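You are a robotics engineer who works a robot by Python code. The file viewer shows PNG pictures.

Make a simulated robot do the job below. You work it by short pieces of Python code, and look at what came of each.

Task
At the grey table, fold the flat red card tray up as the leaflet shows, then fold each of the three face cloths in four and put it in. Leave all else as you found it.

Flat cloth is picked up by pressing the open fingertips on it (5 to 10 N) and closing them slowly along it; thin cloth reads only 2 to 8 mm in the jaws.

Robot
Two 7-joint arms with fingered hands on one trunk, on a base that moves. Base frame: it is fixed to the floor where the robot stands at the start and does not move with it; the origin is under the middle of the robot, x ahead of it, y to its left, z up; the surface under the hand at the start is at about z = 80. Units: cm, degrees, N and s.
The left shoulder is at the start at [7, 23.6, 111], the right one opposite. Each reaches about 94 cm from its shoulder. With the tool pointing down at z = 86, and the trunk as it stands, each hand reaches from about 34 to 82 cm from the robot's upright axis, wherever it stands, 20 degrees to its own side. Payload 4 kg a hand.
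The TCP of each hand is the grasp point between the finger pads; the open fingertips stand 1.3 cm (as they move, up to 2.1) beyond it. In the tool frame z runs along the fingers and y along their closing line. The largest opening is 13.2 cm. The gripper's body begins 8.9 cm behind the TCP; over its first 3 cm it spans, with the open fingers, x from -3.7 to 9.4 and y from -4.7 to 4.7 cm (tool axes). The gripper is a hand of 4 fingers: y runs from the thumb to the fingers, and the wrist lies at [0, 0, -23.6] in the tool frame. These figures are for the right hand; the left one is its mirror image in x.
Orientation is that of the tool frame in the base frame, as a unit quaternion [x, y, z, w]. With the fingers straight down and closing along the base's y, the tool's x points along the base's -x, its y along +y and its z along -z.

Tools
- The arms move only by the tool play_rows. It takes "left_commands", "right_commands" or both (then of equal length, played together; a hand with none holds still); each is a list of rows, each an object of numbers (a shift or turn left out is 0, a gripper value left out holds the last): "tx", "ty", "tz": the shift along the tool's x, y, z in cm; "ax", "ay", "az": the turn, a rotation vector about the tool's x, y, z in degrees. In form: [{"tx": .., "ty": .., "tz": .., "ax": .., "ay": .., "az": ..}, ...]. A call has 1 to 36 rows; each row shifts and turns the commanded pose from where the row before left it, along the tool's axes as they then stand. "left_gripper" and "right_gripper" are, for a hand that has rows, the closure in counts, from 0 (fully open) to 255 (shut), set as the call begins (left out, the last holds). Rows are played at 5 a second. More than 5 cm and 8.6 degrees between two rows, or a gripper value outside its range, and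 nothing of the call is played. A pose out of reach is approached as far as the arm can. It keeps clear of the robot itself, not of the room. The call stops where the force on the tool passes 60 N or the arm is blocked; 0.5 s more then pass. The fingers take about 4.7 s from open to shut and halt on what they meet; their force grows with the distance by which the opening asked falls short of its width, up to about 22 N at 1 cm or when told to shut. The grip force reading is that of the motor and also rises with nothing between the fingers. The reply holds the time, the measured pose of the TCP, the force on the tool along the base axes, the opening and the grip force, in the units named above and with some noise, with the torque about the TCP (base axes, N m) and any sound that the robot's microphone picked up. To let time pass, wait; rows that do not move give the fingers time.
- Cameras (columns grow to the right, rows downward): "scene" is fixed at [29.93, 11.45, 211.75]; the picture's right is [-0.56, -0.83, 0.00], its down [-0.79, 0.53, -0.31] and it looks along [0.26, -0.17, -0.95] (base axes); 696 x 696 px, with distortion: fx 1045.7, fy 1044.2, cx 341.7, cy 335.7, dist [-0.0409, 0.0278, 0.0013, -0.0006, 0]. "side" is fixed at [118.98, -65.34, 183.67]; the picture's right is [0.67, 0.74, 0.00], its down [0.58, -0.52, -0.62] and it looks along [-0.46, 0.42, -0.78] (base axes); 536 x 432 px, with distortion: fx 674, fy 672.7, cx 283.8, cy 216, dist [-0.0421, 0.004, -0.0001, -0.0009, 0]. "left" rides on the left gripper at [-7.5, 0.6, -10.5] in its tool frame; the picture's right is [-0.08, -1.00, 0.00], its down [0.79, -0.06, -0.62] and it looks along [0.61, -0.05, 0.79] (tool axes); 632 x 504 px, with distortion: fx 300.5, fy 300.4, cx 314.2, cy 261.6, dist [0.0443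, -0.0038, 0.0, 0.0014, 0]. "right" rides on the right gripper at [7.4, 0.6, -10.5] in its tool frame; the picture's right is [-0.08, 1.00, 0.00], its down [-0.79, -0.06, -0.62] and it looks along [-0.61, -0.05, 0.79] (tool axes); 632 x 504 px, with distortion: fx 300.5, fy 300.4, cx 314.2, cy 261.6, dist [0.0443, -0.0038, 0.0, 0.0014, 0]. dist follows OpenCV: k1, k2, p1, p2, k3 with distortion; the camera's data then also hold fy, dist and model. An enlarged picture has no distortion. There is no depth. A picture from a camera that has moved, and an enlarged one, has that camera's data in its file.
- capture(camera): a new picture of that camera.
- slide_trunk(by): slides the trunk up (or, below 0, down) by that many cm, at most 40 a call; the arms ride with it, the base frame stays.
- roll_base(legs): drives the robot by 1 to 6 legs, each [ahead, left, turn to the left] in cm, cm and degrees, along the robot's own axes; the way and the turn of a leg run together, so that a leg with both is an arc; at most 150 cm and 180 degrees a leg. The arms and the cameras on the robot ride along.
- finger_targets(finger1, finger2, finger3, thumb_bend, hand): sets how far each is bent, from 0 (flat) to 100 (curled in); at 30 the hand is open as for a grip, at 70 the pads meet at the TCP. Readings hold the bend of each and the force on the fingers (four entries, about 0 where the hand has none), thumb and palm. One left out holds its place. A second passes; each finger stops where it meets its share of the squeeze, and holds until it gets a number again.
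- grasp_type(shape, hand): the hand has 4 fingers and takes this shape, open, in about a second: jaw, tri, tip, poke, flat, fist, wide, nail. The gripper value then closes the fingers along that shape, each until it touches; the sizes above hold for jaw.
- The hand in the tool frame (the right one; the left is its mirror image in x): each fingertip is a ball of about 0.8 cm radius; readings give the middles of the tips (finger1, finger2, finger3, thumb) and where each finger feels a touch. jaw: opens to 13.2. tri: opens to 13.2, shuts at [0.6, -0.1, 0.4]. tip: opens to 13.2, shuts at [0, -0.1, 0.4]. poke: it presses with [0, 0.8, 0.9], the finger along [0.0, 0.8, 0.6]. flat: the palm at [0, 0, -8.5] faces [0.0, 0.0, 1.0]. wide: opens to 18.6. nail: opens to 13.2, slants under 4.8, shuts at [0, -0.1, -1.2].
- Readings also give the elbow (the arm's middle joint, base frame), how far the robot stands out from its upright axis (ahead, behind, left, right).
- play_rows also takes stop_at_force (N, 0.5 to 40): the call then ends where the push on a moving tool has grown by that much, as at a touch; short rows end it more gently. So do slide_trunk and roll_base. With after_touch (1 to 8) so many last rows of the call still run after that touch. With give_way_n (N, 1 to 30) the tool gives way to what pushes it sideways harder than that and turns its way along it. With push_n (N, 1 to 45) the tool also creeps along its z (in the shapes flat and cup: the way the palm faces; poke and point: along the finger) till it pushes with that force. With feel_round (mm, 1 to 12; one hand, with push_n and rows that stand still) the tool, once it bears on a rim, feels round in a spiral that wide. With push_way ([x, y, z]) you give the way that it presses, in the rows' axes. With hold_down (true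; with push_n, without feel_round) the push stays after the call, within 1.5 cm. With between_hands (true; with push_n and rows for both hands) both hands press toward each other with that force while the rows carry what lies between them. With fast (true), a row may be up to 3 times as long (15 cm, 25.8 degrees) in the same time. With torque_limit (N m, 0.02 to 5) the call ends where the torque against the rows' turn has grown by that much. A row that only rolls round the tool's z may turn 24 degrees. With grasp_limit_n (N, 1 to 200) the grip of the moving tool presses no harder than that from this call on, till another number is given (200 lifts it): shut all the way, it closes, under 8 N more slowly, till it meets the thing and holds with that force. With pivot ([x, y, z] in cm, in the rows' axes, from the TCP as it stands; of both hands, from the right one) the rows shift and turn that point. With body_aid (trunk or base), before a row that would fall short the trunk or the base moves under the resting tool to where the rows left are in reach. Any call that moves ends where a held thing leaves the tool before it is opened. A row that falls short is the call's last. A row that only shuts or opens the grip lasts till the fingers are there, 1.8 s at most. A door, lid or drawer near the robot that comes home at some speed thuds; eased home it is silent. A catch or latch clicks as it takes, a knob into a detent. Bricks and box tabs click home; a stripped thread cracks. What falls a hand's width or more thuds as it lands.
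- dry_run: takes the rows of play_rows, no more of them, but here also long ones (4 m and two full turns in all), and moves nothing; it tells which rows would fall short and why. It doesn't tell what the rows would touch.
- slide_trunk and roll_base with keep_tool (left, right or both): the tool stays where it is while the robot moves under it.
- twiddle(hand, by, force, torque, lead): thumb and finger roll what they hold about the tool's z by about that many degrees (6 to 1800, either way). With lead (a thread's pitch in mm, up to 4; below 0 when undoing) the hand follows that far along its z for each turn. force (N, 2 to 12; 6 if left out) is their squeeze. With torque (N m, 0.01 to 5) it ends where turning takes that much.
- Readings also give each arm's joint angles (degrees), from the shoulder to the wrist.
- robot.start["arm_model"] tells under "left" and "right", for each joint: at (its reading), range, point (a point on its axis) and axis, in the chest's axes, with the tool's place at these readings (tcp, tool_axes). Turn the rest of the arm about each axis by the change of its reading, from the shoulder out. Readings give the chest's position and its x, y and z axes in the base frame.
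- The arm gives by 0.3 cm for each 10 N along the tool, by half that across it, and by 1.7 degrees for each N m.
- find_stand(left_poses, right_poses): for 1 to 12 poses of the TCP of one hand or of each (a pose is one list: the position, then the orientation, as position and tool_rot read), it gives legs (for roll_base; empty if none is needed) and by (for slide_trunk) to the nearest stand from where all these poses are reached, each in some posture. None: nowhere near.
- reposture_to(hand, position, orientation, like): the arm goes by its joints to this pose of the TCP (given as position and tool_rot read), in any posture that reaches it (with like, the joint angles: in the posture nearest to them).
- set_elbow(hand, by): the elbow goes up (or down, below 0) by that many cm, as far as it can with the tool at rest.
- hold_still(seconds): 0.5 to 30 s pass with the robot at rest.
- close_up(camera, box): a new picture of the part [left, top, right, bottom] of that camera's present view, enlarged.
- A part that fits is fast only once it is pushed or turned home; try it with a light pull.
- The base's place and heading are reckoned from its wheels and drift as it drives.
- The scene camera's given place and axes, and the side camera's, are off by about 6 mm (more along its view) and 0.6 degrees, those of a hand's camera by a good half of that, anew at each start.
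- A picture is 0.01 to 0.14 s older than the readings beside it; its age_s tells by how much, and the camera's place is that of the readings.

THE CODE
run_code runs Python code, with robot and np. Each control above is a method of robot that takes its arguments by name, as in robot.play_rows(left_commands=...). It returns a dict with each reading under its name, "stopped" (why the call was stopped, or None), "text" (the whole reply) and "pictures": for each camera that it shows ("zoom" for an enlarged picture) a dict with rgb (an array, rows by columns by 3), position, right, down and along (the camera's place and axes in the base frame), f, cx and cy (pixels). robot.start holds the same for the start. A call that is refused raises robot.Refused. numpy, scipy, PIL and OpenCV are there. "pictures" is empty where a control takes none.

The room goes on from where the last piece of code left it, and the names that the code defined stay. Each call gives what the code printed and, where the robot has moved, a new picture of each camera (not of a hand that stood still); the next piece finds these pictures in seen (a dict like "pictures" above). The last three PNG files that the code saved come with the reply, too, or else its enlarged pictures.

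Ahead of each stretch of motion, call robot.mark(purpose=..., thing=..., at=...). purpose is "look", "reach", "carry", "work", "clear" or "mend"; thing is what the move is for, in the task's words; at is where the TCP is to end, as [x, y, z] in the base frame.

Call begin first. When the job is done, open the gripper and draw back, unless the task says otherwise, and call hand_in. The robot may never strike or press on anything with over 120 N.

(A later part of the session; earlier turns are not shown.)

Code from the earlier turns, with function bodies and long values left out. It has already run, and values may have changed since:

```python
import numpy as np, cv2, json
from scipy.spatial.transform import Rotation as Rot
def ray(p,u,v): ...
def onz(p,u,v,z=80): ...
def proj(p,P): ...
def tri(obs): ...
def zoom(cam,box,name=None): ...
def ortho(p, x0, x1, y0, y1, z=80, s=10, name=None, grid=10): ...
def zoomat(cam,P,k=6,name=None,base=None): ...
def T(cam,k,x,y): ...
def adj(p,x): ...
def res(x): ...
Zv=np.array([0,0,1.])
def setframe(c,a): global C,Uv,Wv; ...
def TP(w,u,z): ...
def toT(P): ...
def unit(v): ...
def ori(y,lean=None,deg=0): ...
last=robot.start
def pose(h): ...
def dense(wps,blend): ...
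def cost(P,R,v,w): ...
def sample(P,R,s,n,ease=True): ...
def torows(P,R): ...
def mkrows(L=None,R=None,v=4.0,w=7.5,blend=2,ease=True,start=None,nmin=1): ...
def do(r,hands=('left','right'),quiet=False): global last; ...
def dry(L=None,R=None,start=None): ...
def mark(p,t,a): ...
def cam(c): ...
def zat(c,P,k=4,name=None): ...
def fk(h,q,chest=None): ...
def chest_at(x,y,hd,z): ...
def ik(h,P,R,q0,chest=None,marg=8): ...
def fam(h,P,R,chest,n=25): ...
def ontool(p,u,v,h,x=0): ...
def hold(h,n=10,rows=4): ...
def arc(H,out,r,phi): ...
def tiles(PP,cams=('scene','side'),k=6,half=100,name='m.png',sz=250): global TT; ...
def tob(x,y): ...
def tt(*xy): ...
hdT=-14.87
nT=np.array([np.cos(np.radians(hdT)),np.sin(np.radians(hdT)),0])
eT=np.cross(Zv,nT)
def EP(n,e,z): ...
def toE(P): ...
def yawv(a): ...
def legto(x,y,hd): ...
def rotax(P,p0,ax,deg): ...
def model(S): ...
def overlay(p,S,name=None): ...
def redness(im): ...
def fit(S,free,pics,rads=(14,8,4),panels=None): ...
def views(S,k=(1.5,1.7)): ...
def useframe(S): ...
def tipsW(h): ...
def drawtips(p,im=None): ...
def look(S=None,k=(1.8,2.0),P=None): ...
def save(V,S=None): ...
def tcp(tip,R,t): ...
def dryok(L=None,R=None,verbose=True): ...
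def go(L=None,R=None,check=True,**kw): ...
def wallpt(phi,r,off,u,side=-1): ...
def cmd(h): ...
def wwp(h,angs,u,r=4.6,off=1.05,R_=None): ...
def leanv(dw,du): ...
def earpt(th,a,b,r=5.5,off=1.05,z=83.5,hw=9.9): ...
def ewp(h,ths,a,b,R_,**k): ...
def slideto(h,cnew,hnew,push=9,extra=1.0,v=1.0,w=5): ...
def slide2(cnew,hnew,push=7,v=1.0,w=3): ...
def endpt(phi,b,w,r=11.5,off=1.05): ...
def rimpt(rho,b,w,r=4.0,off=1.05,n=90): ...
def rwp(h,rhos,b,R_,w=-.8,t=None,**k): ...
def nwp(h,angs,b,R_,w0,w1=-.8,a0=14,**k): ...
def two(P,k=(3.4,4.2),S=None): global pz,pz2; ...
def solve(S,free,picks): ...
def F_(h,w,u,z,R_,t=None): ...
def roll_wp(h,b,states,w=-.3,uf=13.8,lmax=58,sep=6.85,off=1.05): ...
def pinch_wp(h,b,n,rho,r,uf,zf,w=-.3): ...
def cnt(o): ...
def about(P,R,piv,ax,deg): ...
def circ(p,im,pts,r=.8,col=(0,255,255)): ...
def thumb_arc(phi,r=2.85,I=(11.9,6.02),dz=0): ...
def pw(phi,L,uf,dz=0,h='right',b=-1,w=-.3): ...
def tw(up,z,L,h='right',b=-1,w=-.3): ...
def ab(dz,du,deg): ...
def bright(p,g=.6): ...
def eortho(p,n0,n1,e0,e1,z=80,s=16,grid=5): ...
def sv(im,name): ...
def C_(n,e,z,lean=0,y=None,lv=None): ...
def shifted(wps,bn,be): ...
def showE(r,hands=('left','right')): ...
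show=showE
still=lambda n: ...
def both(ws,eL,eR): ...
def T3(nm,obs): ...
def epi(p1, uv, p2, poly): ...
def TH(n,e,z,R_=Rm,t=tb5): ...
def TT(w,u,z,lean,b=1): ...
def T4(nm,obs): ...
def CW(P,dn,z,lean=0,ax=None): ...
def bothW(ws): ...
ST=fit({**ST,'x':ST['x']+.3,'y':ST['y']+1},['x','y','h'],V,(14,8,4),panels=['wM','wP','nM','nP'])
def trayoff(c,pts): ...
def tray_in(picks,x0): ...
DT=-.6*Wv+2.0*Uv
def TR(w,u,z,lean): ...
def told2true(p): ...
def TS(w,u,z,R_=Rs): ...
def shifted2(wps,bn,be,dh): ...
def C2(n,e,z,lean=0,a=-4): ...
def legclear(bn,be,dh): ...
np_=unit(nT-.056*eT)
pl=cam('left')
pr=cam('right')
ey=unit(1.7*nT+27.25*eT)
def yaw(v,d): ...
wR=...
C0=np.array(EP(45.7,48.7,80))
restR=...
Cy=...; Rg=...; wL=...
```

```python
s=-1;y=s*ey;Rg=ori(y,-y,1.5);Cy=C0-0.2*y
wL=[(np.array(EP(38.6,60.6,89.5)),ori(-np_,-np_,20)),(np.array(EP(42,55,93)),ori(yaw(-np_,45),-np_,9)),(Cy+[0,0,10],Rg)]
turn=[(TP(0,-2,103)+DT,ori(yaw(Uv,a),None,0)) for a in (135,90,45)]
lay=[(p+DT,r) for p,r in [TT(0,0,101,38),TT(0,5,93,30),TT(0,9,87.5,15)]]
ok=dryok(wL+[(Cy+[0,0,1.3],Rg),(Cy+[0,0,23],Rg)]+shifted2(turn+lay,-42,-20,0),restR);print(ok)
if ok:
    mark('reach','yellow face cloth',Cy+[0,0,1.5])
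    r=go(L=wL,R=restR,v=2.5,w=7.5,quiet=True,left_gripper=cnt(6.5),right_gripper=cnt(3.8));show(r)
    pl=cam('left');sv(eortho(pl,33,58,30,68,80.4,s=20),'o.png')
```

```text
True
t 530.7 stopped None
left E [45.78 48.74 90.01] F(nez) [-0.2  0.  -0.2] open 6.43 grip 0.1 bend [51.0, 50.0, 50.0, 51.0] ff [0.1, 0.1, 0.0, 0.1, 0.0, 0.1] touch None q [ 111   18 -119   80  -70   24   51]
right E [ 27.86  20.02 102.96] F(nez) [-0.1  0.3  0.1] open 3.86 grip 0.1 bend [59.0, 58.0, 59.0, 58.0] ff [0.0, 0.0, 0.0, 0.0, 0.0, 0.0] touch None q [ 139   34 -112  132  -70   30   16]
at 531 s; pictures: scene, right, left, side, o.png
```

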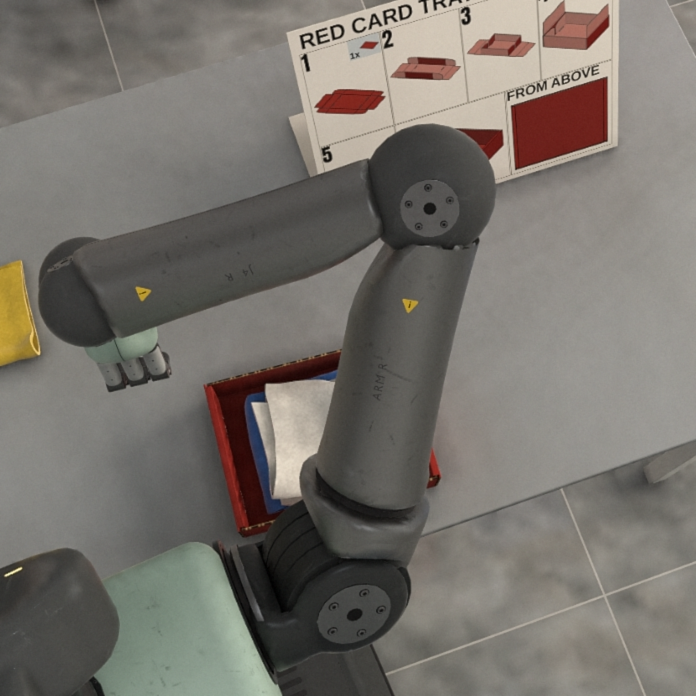

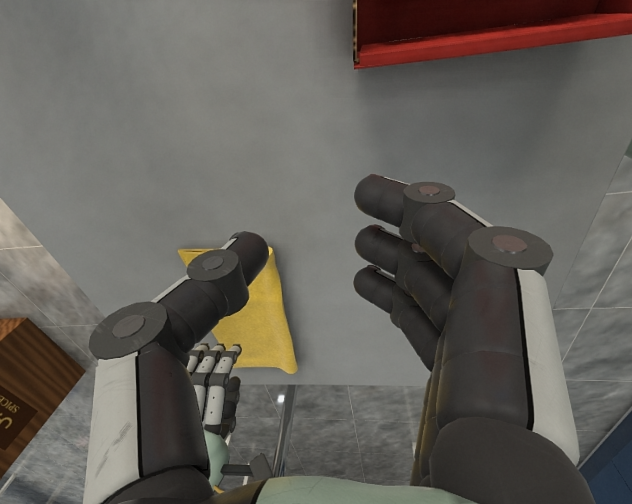

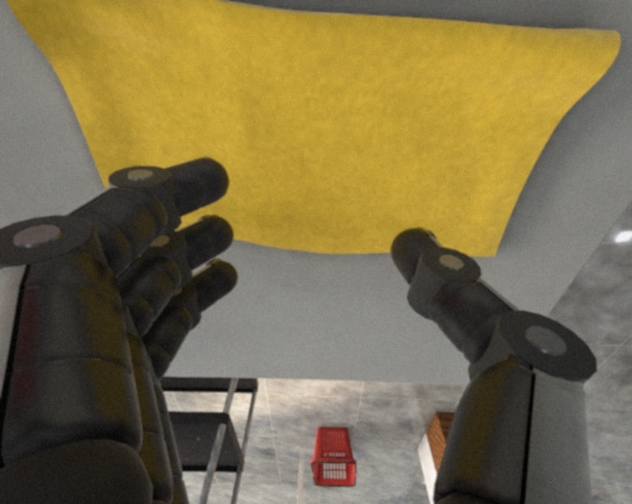

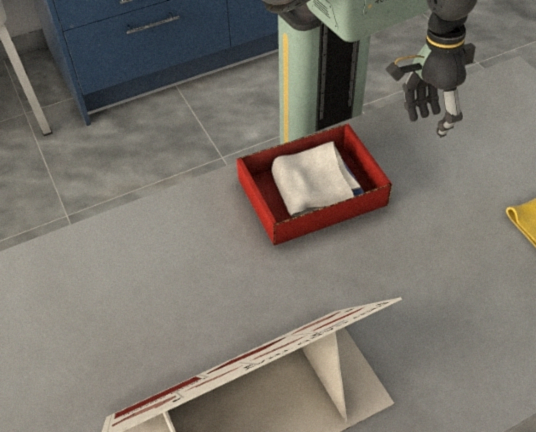

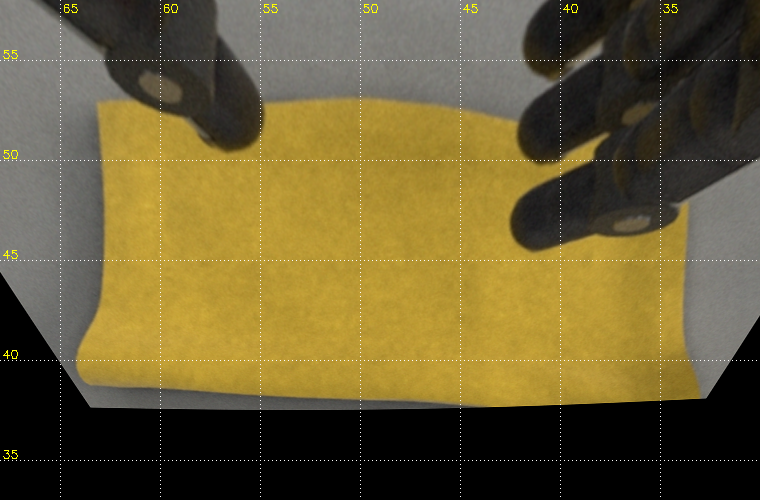

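```python
import linecache
ks=sorted([k for k in linecache.cache if k.startswith('code')],key=lambda k:int(k[4:]) if k[4:].isdigit() else 0)
hit=[k for k in ks if 'grasp_limit_n=7' in ''.join(linecache.cache[k][2])]
print(hit)
i=ks.index(hit[-2]) if len(hit)>1 else 0
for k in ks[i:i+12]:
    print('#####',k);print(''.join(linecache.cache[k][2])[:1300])
print(toE(last['right_elbow']),toE(last['left_elbow']))
```

```text
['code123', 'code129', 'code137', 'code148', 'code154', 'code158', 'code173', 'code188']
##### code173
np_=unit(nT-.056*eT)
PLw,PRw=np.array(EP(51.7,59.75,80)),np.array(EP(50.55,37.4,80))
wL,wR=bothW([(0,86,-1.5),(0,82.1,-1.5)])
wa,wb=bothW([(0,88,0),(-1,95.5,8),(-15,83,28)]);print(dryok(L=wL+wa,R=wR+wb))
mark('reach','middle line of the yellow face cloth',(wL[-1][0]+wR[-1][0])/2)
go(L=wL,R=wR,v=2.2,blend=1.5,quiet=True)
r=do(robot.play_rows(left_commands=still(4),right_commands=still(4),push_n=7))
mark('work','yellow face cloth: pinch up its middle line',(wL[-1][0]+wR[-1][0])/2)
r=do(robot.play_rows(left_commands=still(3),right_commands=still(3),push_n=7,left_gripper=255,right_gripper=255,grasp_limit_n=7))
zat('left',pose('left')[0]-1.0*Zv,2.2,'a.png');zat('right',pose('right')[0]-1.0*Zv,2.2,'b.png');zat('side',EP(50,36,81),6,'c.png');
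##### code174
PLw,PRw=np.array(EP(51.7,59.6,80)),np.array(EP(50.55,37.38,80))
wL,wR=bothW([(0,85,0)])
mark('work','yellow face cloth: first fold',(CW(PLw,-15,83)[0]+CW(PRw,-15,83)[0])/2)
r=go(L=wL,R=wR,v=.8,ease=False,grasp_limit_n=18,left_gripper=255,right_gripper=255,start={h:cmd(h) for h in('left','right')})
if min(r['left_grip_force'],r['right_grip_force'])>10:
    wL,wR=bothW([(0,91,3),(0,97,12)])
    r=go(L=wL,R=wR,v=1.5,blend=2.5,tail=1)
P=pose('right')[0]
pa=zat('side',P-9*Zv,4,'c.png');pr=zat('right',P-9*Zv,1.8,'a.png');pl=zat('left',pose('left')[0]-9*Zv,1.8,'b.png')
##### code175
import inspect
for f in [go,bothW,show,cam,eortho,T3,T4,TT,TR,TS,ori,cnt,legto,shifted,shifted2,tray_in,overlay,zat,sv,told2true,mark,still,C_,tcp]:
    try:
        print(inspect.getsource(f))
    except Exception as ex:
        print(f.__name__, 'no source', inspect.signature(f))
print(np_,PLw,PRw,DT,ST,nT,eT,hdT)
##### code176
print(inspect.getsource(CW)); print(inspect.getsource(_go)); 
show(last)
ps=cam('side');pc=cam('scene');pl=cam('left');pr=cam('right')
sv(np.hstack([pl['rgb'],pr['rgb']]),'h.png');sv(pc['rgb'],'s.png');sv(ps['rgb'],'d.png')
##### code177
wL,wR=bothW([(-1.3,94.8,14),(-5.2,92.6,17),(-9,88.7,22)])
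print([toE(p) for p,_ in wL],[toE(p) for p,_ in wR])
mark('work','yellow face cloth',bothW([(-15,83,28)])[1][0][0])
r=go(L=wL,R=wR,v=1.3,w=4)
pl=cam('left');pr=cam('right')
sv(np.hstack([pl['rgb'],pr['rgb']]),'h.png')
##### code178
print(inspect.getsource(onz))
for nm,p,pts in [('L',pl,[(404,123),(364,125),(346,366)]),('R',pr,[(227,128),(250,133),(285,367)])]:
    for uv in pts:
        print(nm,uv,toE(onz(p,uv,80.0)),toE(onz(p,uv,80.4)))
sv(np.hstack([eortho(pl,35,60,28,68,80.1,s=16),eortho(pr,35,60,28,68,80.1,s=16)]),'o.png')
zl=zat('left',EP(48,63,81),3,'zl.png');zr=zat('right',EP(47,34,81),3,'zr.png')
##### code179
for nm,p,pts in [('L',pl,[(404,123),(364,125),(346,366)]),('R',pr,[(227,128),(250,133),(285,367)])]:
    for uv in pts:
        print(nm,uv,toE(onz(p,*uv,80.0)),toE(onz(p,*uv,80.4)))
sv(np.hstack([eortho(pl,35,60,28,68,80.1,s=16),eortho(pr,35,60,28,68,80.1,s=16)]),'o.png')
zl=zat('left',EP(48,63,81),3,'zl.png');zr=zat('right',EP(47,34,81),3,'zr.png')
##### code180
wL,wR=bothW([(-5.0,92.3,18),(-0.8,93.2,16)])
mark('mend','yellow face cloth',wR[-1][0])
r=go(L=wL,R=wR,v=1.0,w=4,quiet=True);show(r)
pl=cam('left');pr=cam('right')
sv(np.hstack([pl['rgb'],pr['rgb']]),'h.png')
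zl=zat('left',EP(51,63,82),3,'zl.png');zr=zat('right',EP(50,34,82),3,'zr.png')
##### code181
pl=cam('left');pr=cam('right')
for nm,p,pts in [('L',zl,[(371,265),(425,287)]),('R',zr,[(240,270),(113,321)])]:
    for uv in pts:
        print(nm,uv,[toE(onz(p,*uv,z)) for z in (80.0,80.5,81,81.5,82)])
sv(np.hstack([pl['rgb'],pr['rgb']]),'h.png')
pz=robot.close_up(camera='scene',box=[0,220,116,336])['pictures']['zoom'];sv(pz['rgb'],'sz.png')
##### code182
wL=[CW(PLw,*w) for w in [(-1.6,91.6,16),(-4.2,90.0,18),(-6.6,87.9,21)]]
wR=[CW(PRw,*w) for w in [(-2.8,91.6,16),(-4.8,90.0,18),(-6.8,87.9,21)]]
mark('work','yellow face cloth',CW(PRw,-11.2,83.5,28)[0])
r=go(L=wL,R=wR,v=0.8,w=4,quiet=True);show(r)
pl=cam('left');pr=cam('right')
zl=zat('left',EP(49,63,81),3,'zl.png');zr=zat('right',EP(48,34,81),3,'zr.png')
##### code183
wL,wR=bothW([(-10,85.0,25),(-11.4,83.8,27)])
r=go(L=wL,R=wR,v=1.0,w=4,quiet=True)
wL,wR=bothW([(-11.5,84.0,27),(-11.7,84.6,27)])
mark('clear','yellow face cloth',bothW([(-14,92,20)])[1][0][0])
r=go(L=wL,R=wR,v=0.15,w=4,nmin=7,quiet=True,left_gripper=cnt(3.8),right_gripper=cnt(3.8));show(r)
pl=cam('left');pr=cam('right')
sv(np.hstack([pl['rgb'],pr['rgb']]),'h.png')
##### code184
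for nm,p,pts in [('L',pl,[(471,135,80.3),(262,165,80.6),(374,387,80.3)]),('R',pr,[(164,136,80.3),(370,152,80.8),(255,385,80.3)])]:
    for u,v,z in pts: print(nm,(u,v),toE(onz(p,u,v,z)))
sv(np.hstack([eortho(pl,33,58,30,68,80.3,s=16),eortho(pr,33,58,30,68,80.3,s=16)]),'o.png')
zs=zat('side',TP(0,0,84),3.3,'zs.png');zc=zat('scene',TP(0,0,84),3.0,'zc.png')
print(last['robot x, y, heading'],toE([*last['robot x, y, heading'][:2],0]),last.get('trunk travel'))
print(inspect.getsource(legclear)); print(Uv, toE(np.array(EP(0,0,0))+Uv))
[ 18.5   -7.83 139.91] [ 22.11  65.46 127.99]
at 531 s; pictures: none, as the robot has not moved
```

```python
Cy=np.array(EP(45.55,48.5,80))
mark('reach','middle of the half-folded yellow face cloth',Cy+[0,0,1.6])
go(L=[(Cy+[0,0,6.5],Rg),(Cy+[0,0,2.5],Rg)],v=1.8,w=6,blend=1.5,quiet=True)
r=do(robot.play_rows(left_commands=still(4),push_n=8),['left'])
mark('work','half-folded yellow face cloth: pinch up its middle',Cy+[0,0,1.6])
r=do(robot.play_rows(left_commands=still(8),push_n=8,left_gripper=255,grasp_limit_n=7),['left'])
pr=zat('right',EP(45,48,81),4,'a.png');pb=zat('side',EP(45,42,81),4,'b.png')
```

```text
t 534.3 stopped None
left E [45.63 48.58 81.71] F(nez) [-0.8  0.2  6.1] open 6.45 grip 0.2 bend [50.0, 50.0, 50.0, 50.0] ff [0.1, 0.0, 0.0, 0.0, 0.0, 0.0] touch None q [ 102   18 -120   78  -65   17   51]
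t 539.5 stopped None
left E [45.62 48.49 81.8 ] F(nez) [ 0.1 -0.3  7.7] open 0.59 grip 6.7 bend [72.0, 70.0, 72.0, 64.0] ff [0.0, 0.1, 0.1, 0.0, 0.0, 0.0] touch None q [ 102   18 -120   78  -65   17   51]
at 540 s; pictures: scene, left, side, a.png, b.png
```

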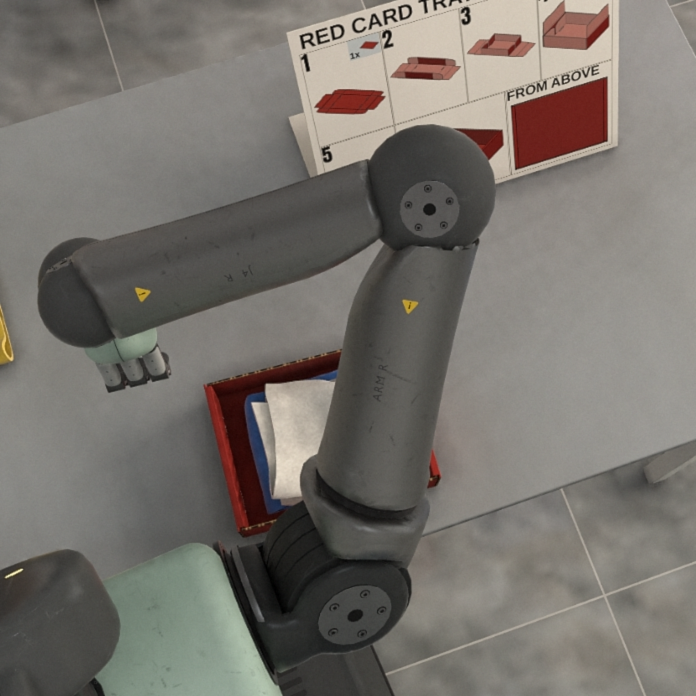

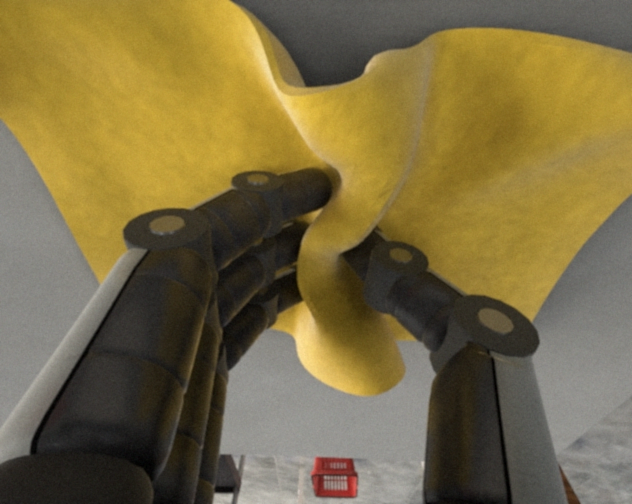

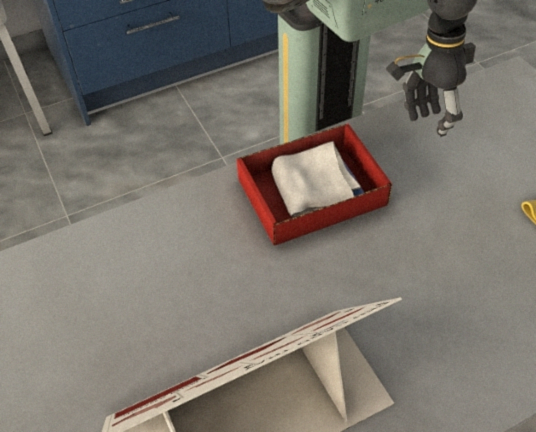

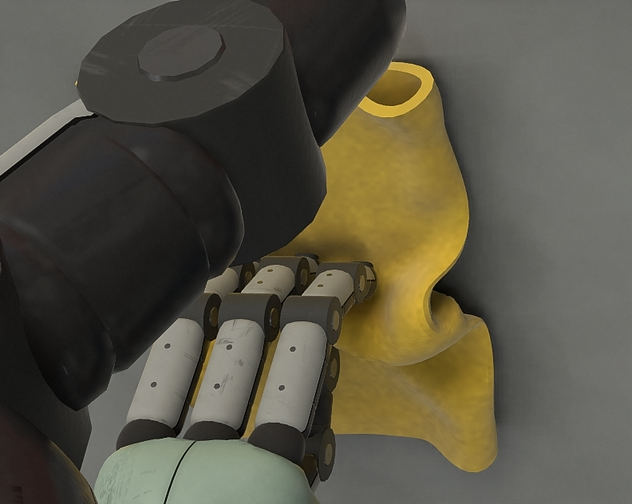

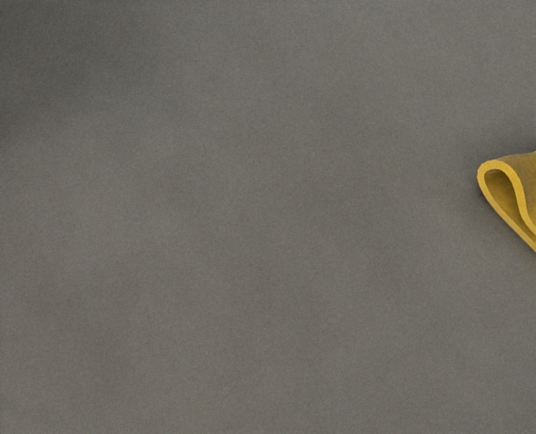

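```python
P,R_=pose('left')
mark('carry','yellow face cloth, folded in four, to the red tray',TP(0,9,87.5)+DT)
r=go(L=[(P+7*Zv,R_)],v=1.4,w=5,left_gripper=255,grasp_limit_n=20,start={'left':cmd('left')},quiet=True);show(r,['left'])
pr=zat('right',EP(45,48,84),3.5,'a.png');pl=zat('left',pose('left')[0]-3*Zv,1.0,'b.png')
```

```text
t 542.5 stopped None
left E [45.6  48.63 88.66] F(nez) [-0.4  0.8 -0.4] open 0.35 grip 19.8 bend [73.0, 71.0, 73.0, 65.0] ff [0.1, 0.0, 0.0, 0.1, 0.0, 0.0] touch None q [ 108   19 -117   80  -71   21   51]
at 542 s; pictures: scene, left, side, a.png, b.png
```

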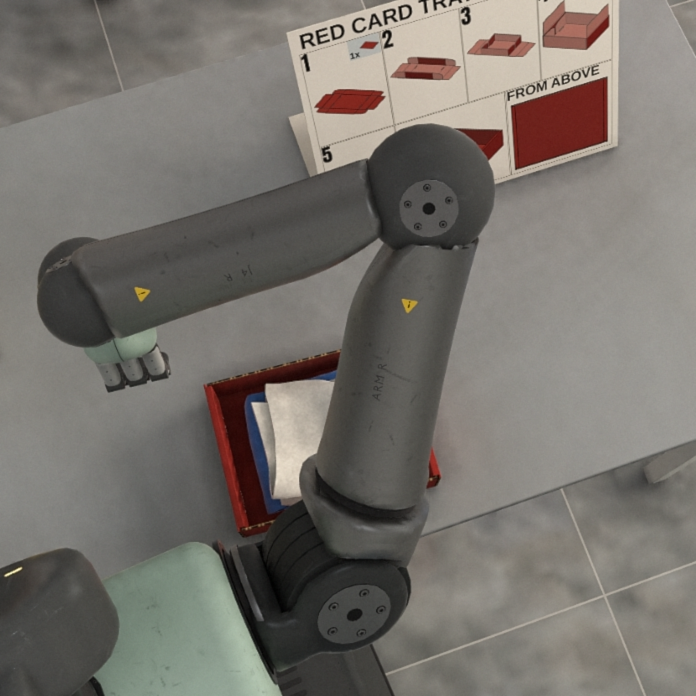

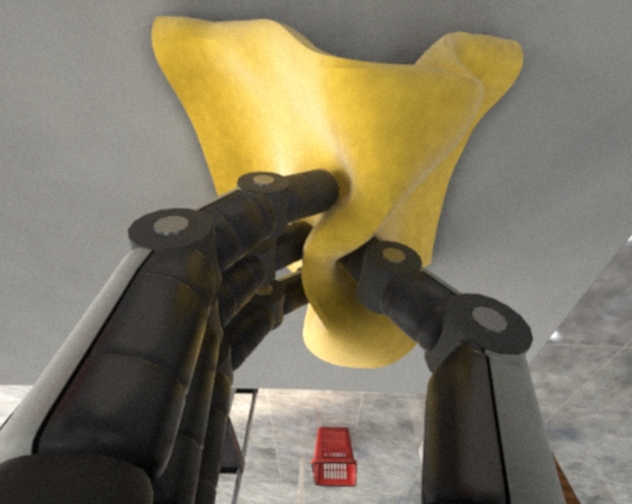

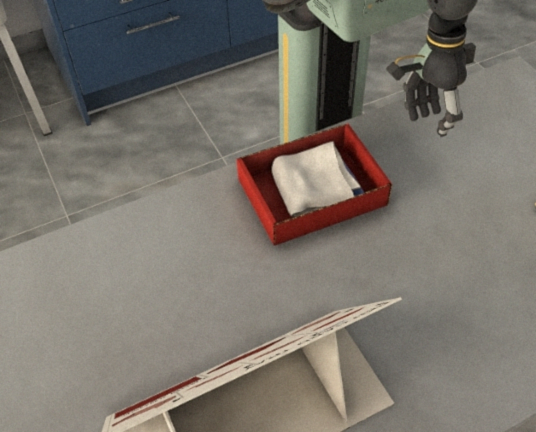

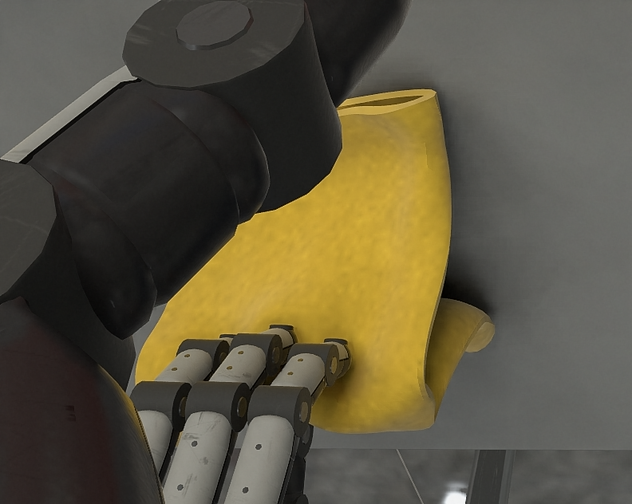

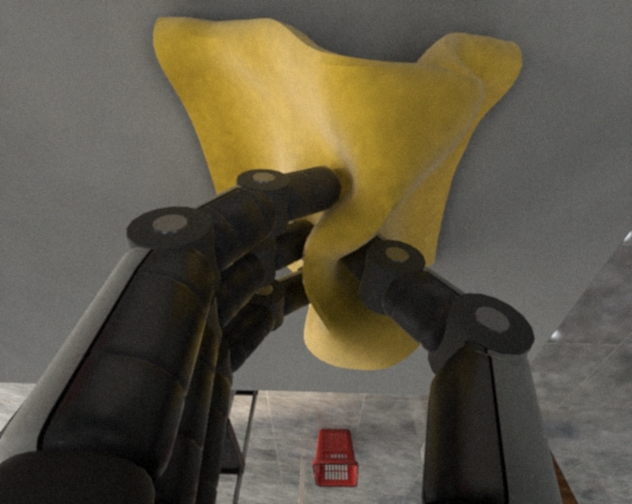

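```python
P,R_=pose('left')
fin=shifted2([(TP(0,-1,102.5)+DT,ori(Uv,Uv,15))],-42,-20,0)[0]
yf=fin[1].apply([0,1,0]);yf[2]=0;yf=unit(yf)
a_tot=np.degrees(np.arctan2(np.cross(y,yf)[2],y@yf));a_tot=a_tot-360 if a_tot>0 else a_tot
print(toE(fin[0]),a_tot)
P1=P+7.5*Zv
wL=[(P1,R_)]+[(P1+(fin[0]-P1)*t+Zv*2.5*np.sin(np.pi*t),ori(yaw(y,a_tot*t),yaw(y,a_tot*t),15*t*t)) for t in (.25,.5,.75)]+[fin]
r=go(L=wL,v=1.6,w=7,blend=2.5,tail=1,quiet=True);show(r,['left'])
pr=zat('right',pose('left')[0]-7*Zv,3.0,'a.png')
```

```text
[ 40.62  57.61 102.5 ] -174.01821898912021
t 549.5 stopped None
left E [ 40.62  57.61 102.48] F(nez) [-0.   0.1 -0.1] open 0.14 grip 20.0 bend [75.0, 70.0, 75.0, 66.0] ff [0.1, 0.1, 0.1, 0.0, 0.1, 0.1] touch None q [ 130   39 -127   93  -67   40 -130]
at 550 s; pictures: scene, left, side, a.png
```

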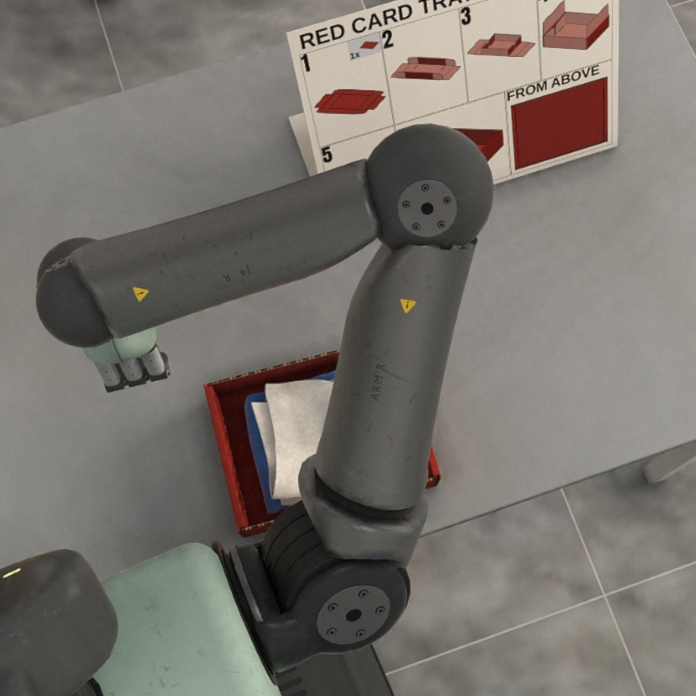

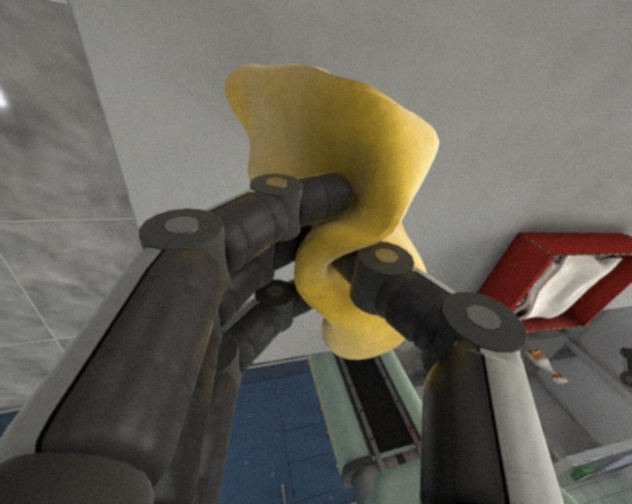

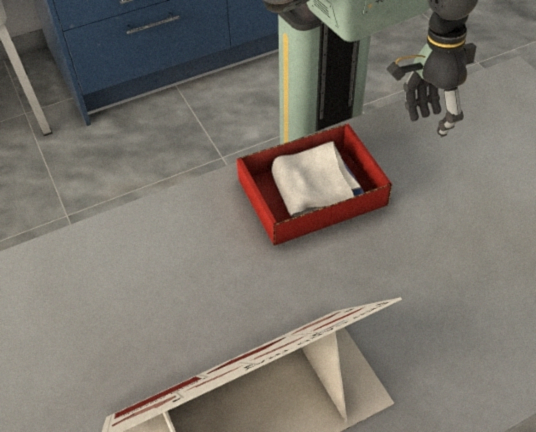

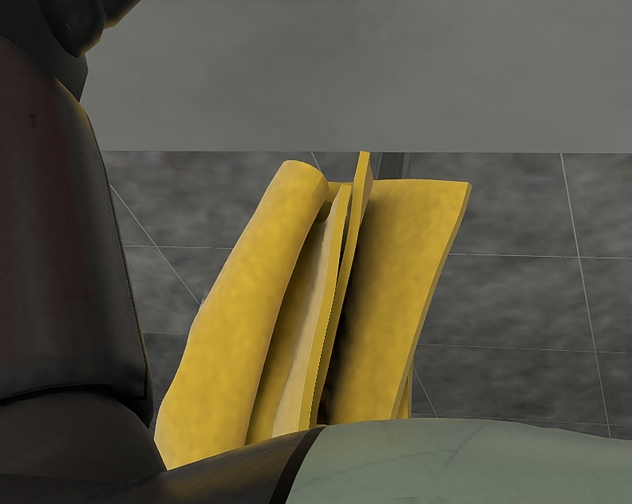

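```python
B=EP(-42,-20,0);leg=legto(B[0],B[1],hdT);print(leg)
r=do(robot.roll_base(legs=[leg]),['left'])
print(toE([*last['robot x, y, heading'][:2],0]),last['robot x, y, heading'])
pl=cam('left');pr=cam('right')
STt={**ST,'x':ST['x']+DT[0],'y':ST['y']+DT[1]}
sv(np.hstack([overlay(pl,STt),overlay(pr,STt)]),'a.png')
P=pose('left')[0]-DT;print(toT(P))
pa=zat('side',P-8*Zv,3.0,'b.png');ps=zat('scene',P-8*Zv,3.0,'c.png')
```

```text
[-31.00559108011783, -47.969652037964856, -6.0699999999999985]
t 554.5 stopped None
left E [ 14.71   1.17 102.52] F(nez) [-0.1  0.2 -0.4] open 0.14 grip 19.8 bend [75.0, 70.0, 75.0, 66.0] ff [0.0, 0.0, 0.0, 0.0, 0.0, 0.1] touch None q [ 131   39 -127   93  -67   40 -130]
[-41.78 -21.17   0.  ] [-4.88, -7.93, -14.7]
[ -0.1   -2.04 102.52]
at 556 s; pictures: scene, right, left, side, a.png, b.png, c.png
```

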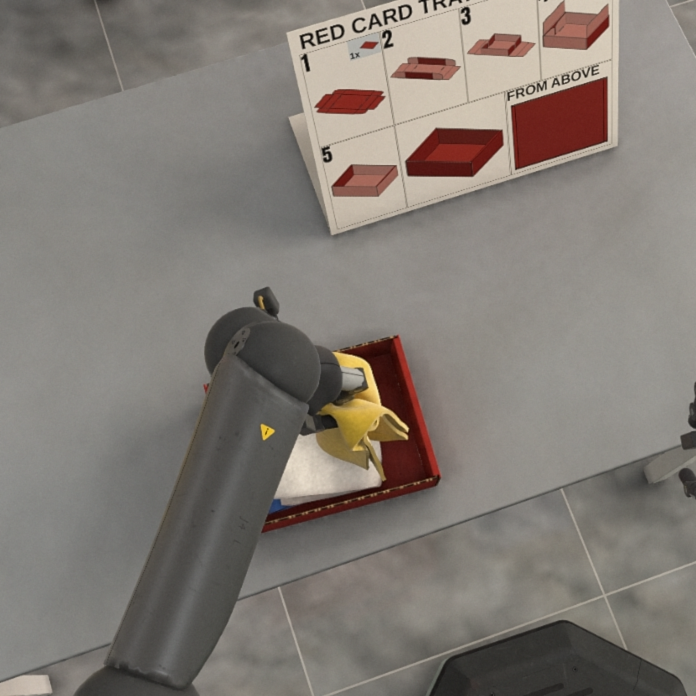

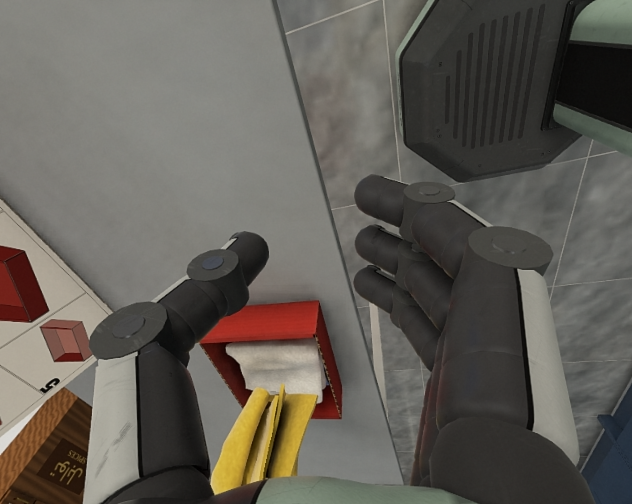

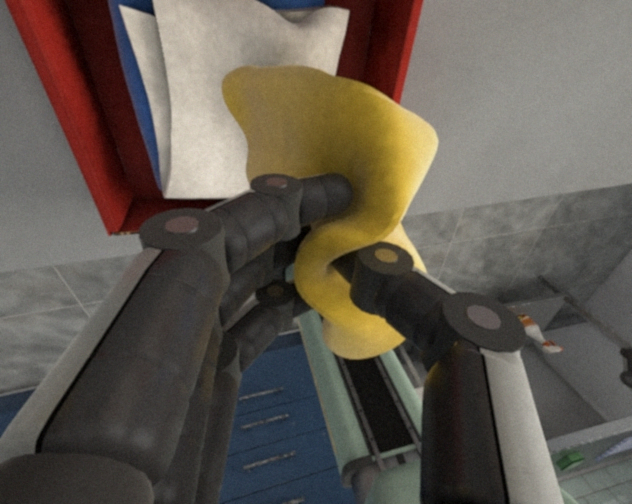

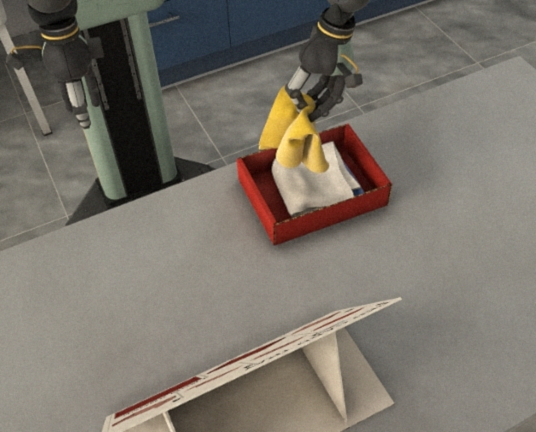

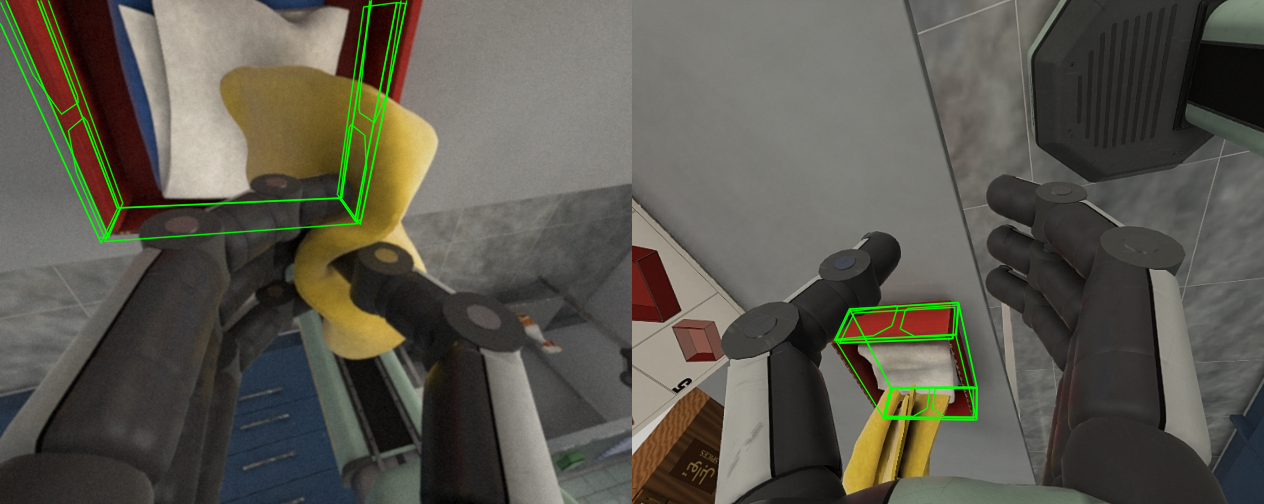

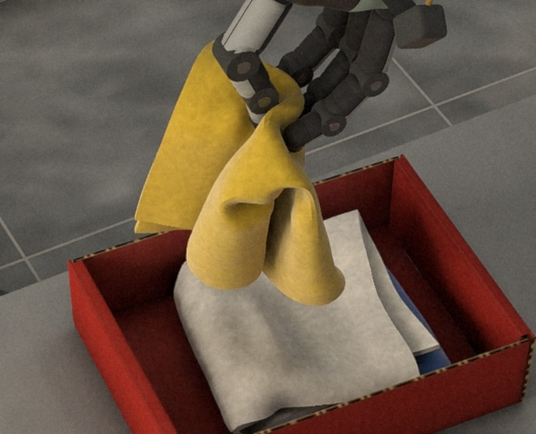

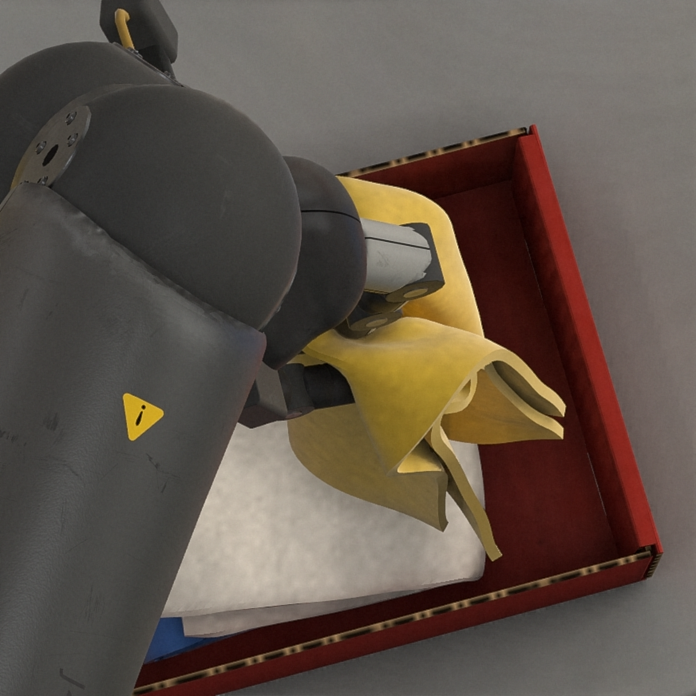

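```python
xt=tray_in([(pl,(-9.35,12.55,86.3),(108,234),1),(pl,(-9.15,11.63,80),(132,202),.7),(pr,(-9.35,-12.55,79.8),(318,300),.6),(pr,(-9.35,12.55,86.3),(342,418),.6),(pr,(-9.35,-12.55,86.3),(316,336),.6),(pr,(9.35,-12.55,86.3),(200,344),.6)],[STt['x'],STt['y'],ST['h']])
print(xt,toT([xt[0],xt[1],80]))
DT=np.array([xt[0]-ST['x'],xt[1]-ST['y'],0])
def TL(w,u,z,lean): return (TP(w,u,z)+DT,ori(Uv,Uv,lean))
STt={**ST,'x':xt[0],'y':xt[1],'h':xt[2]};sv(np.hstack([overlay(pl,STt),overlay(pr,STt)]),'o.png')
print(dryok(L=[TL(0,-3,100,38),TL(0,-4,96,38),TL(0,8.6,87.5,15)]))
r=go(L=[TL(0,-3,100.3,38)],v=1.4,w=5,tail=2,quiet=True);show(r,['left'])
P=pose('left')[0]-DT;print(toT(P))
pa=zat('side',P-8*Zv-2*Uv,3.4,'a.png');ps=zat('scene',P-8*Zv-2*Uv,3.6,'c.png');pr=zat('right',P+DT-10*Zv-3*Uv,3,'b.png')
```

```text
[-1.7  2.7 -0.5 -0.8  0.4 -1.4 -0.5 -0.3 -0.6 -3.2 -3.3 -3.8]
[ 56.77   0.32 -17.31] [ 0.19  1.47 80.  ]
True
t 558.2 stopped None
left E [ 15.52  -0.44 100.23] F(nez) [0.1 0.2 0. ] open 0.14 grip 20.0 bend [76.0, 70.0, 75.0, 66.0] ff [0.0, 0.0, 0.1, 0.1, 0.0, 0.0] touch None q [ 119   50 -121   90  -53   48 -131]
[  0.03  -3.07 100.23]
at 559 s; pictures: scene, left, side, a.png, c.png, b.png
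```

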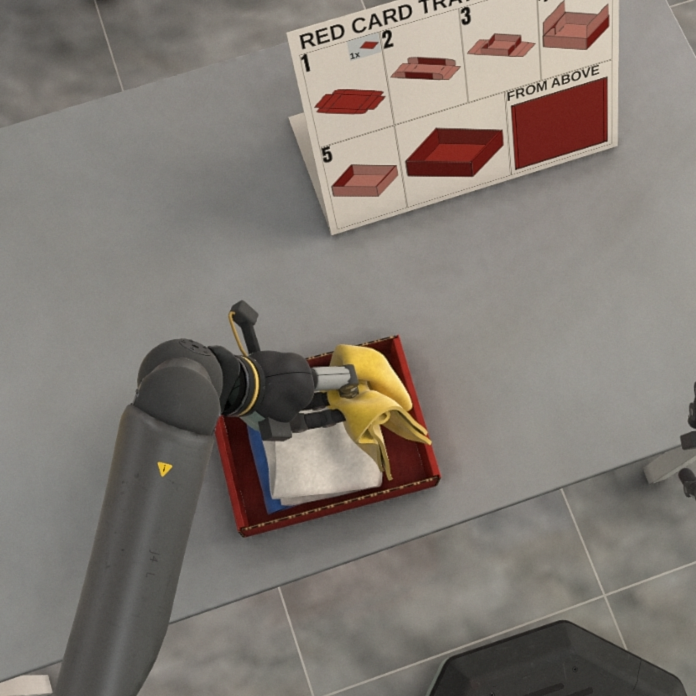

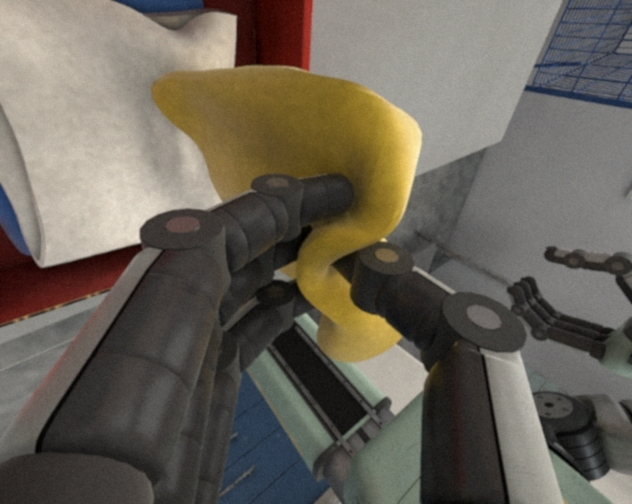

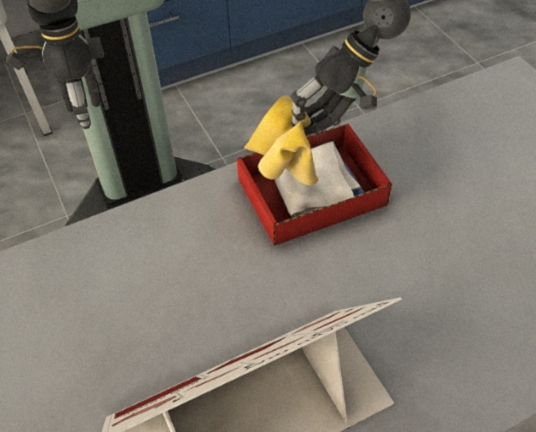

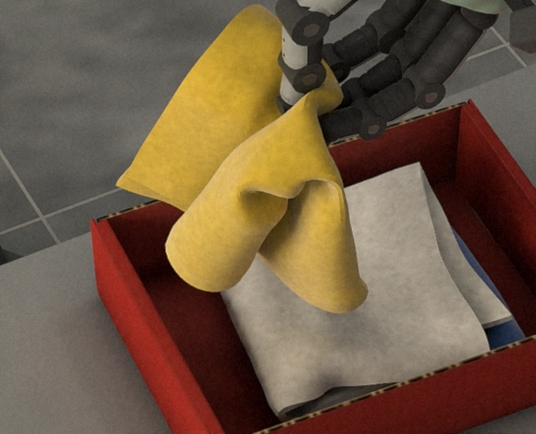

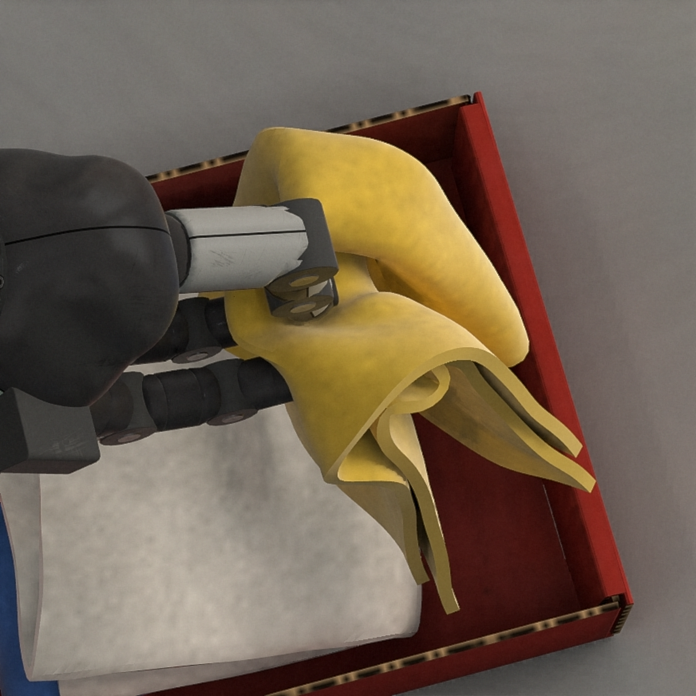

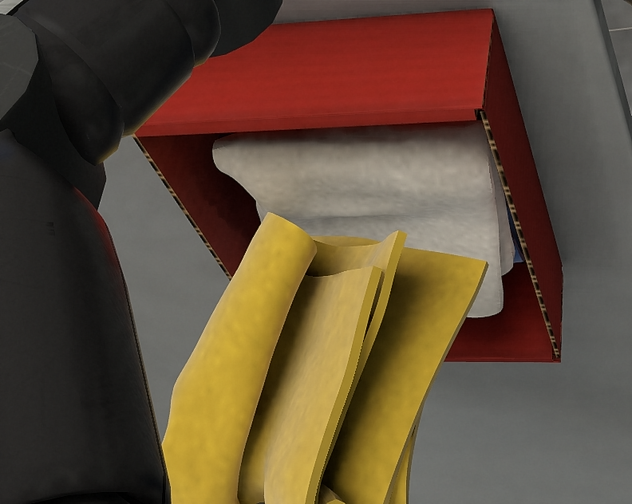

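```python
plt=told2true(cam('left'));prt=told2true(pr)
T4('trail open corner a',[(pa,118,185),(ps,592,488),(prt,402,233)])
T4('trail open corner b',[(ps,580,453),(prt,378,269)])
T4('trail tube end',[(pa,175,265),(ps,528,355),(prt,272,213)])
T4('lead open corner',[(ps,453,612),(prt,486,263)])
T4('lead tube end',[(pa,362,300),(plt,153,88)])
T4('ridge -w',[(pa,255,6),(ps,455,350)])
T4('ridge +w',[(pa,290,195),(ps,275,128)])
T4('white corner -w+u',[(pa,420,163),(ps,28,678),(plt,42,264),(prt,501,316)])
T4('white crease +w',[(pa,280,416),(plt,237,17),(prt,213,145)])
print([toT(t-DT) for t in tipsW('left')])
```

```text
trail open corner a [ -6.17 -11.53  92.12] [0.18 0.27 0.25]
trail open corner b [ -5.34 -11.23  93.75] [0.2 0.2]
trail tube end [ -0.38 -10.89  90.76] [0.26 0.94 0.88]
lead open corner [-8.73 -6.15 90.58] [0.16 0.16]
lead tube end [ 4.03 -1.18 87.91] [0.01 0.01]
ridge -w [ -3.37  -5.85 105.23] [1.34 1.34]
ridge +w [ 5.4  -5.16 99.36] [1.06 1.06]
white corner -w+u [-6.43  7.66 85.69] [0.14 0.22 0.53 0.39]
white crease +w [ 7.17 -7.84 84.59] [0.21 0.35 0.33]
[array([  2.32,  -3.53, 100.46]), array([ 0.03, -2.95, 99.22]), array([ -2.27,  -3.43, 100.36]), array([ -0.  ,  -4.3 , 100.83])]
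at 559 s; pictures: none, as the robot has not moved
```

```python
def TL(w,u,z,lean,roll=0): return (TP(w,u,z)+DT,ori(Uv,Uv,lean)*Rot.from_euler('y',-roll,degrees=True))
path=[TL(2.2,-4.8,97.6,36,11),TL(2.2,-2,95.3,36,11),TL(2,1.2,93.8,34,11),TL(1.6,5.3,91.5,28,10),TL(1.3,8.6,88,15,8)]
print(dryok(L=path),path[0][1].apply([0,0,1])@Wv)
r=go(L=path[:1],v=.9,w=3,tail=2,quiet=True);show(r,['left'])
P=pose('left')[0]-DT
pa=zat('side',P-8*Zv-2*Uv,3.4,'a.png');ps=zat('scene',P-8*Zv-2*Uv,3.6,'c.png');pr=zat('right',P+DT-10*Zv-3*Uv,3,'b.png');plt=told2true(cam('left'));prt=told2true(pr)
```

```text
True 0.1908089953765448
t 561.2 stopped None
left E [17.6  -2.3  97.63] F(nez) [0.1 0.4 0.1] open 0.16 grip 20.2 bend [76.0, 70.0, 75.0, 66.0] ff [0.0, 0.0, 0.0, 0.1, 0.0, 0.0] touch None q [ 116   54 -117   99  -46   31 -124]
at 562 s; pictures: scene, left, side, a.png, c.png, b.png
```

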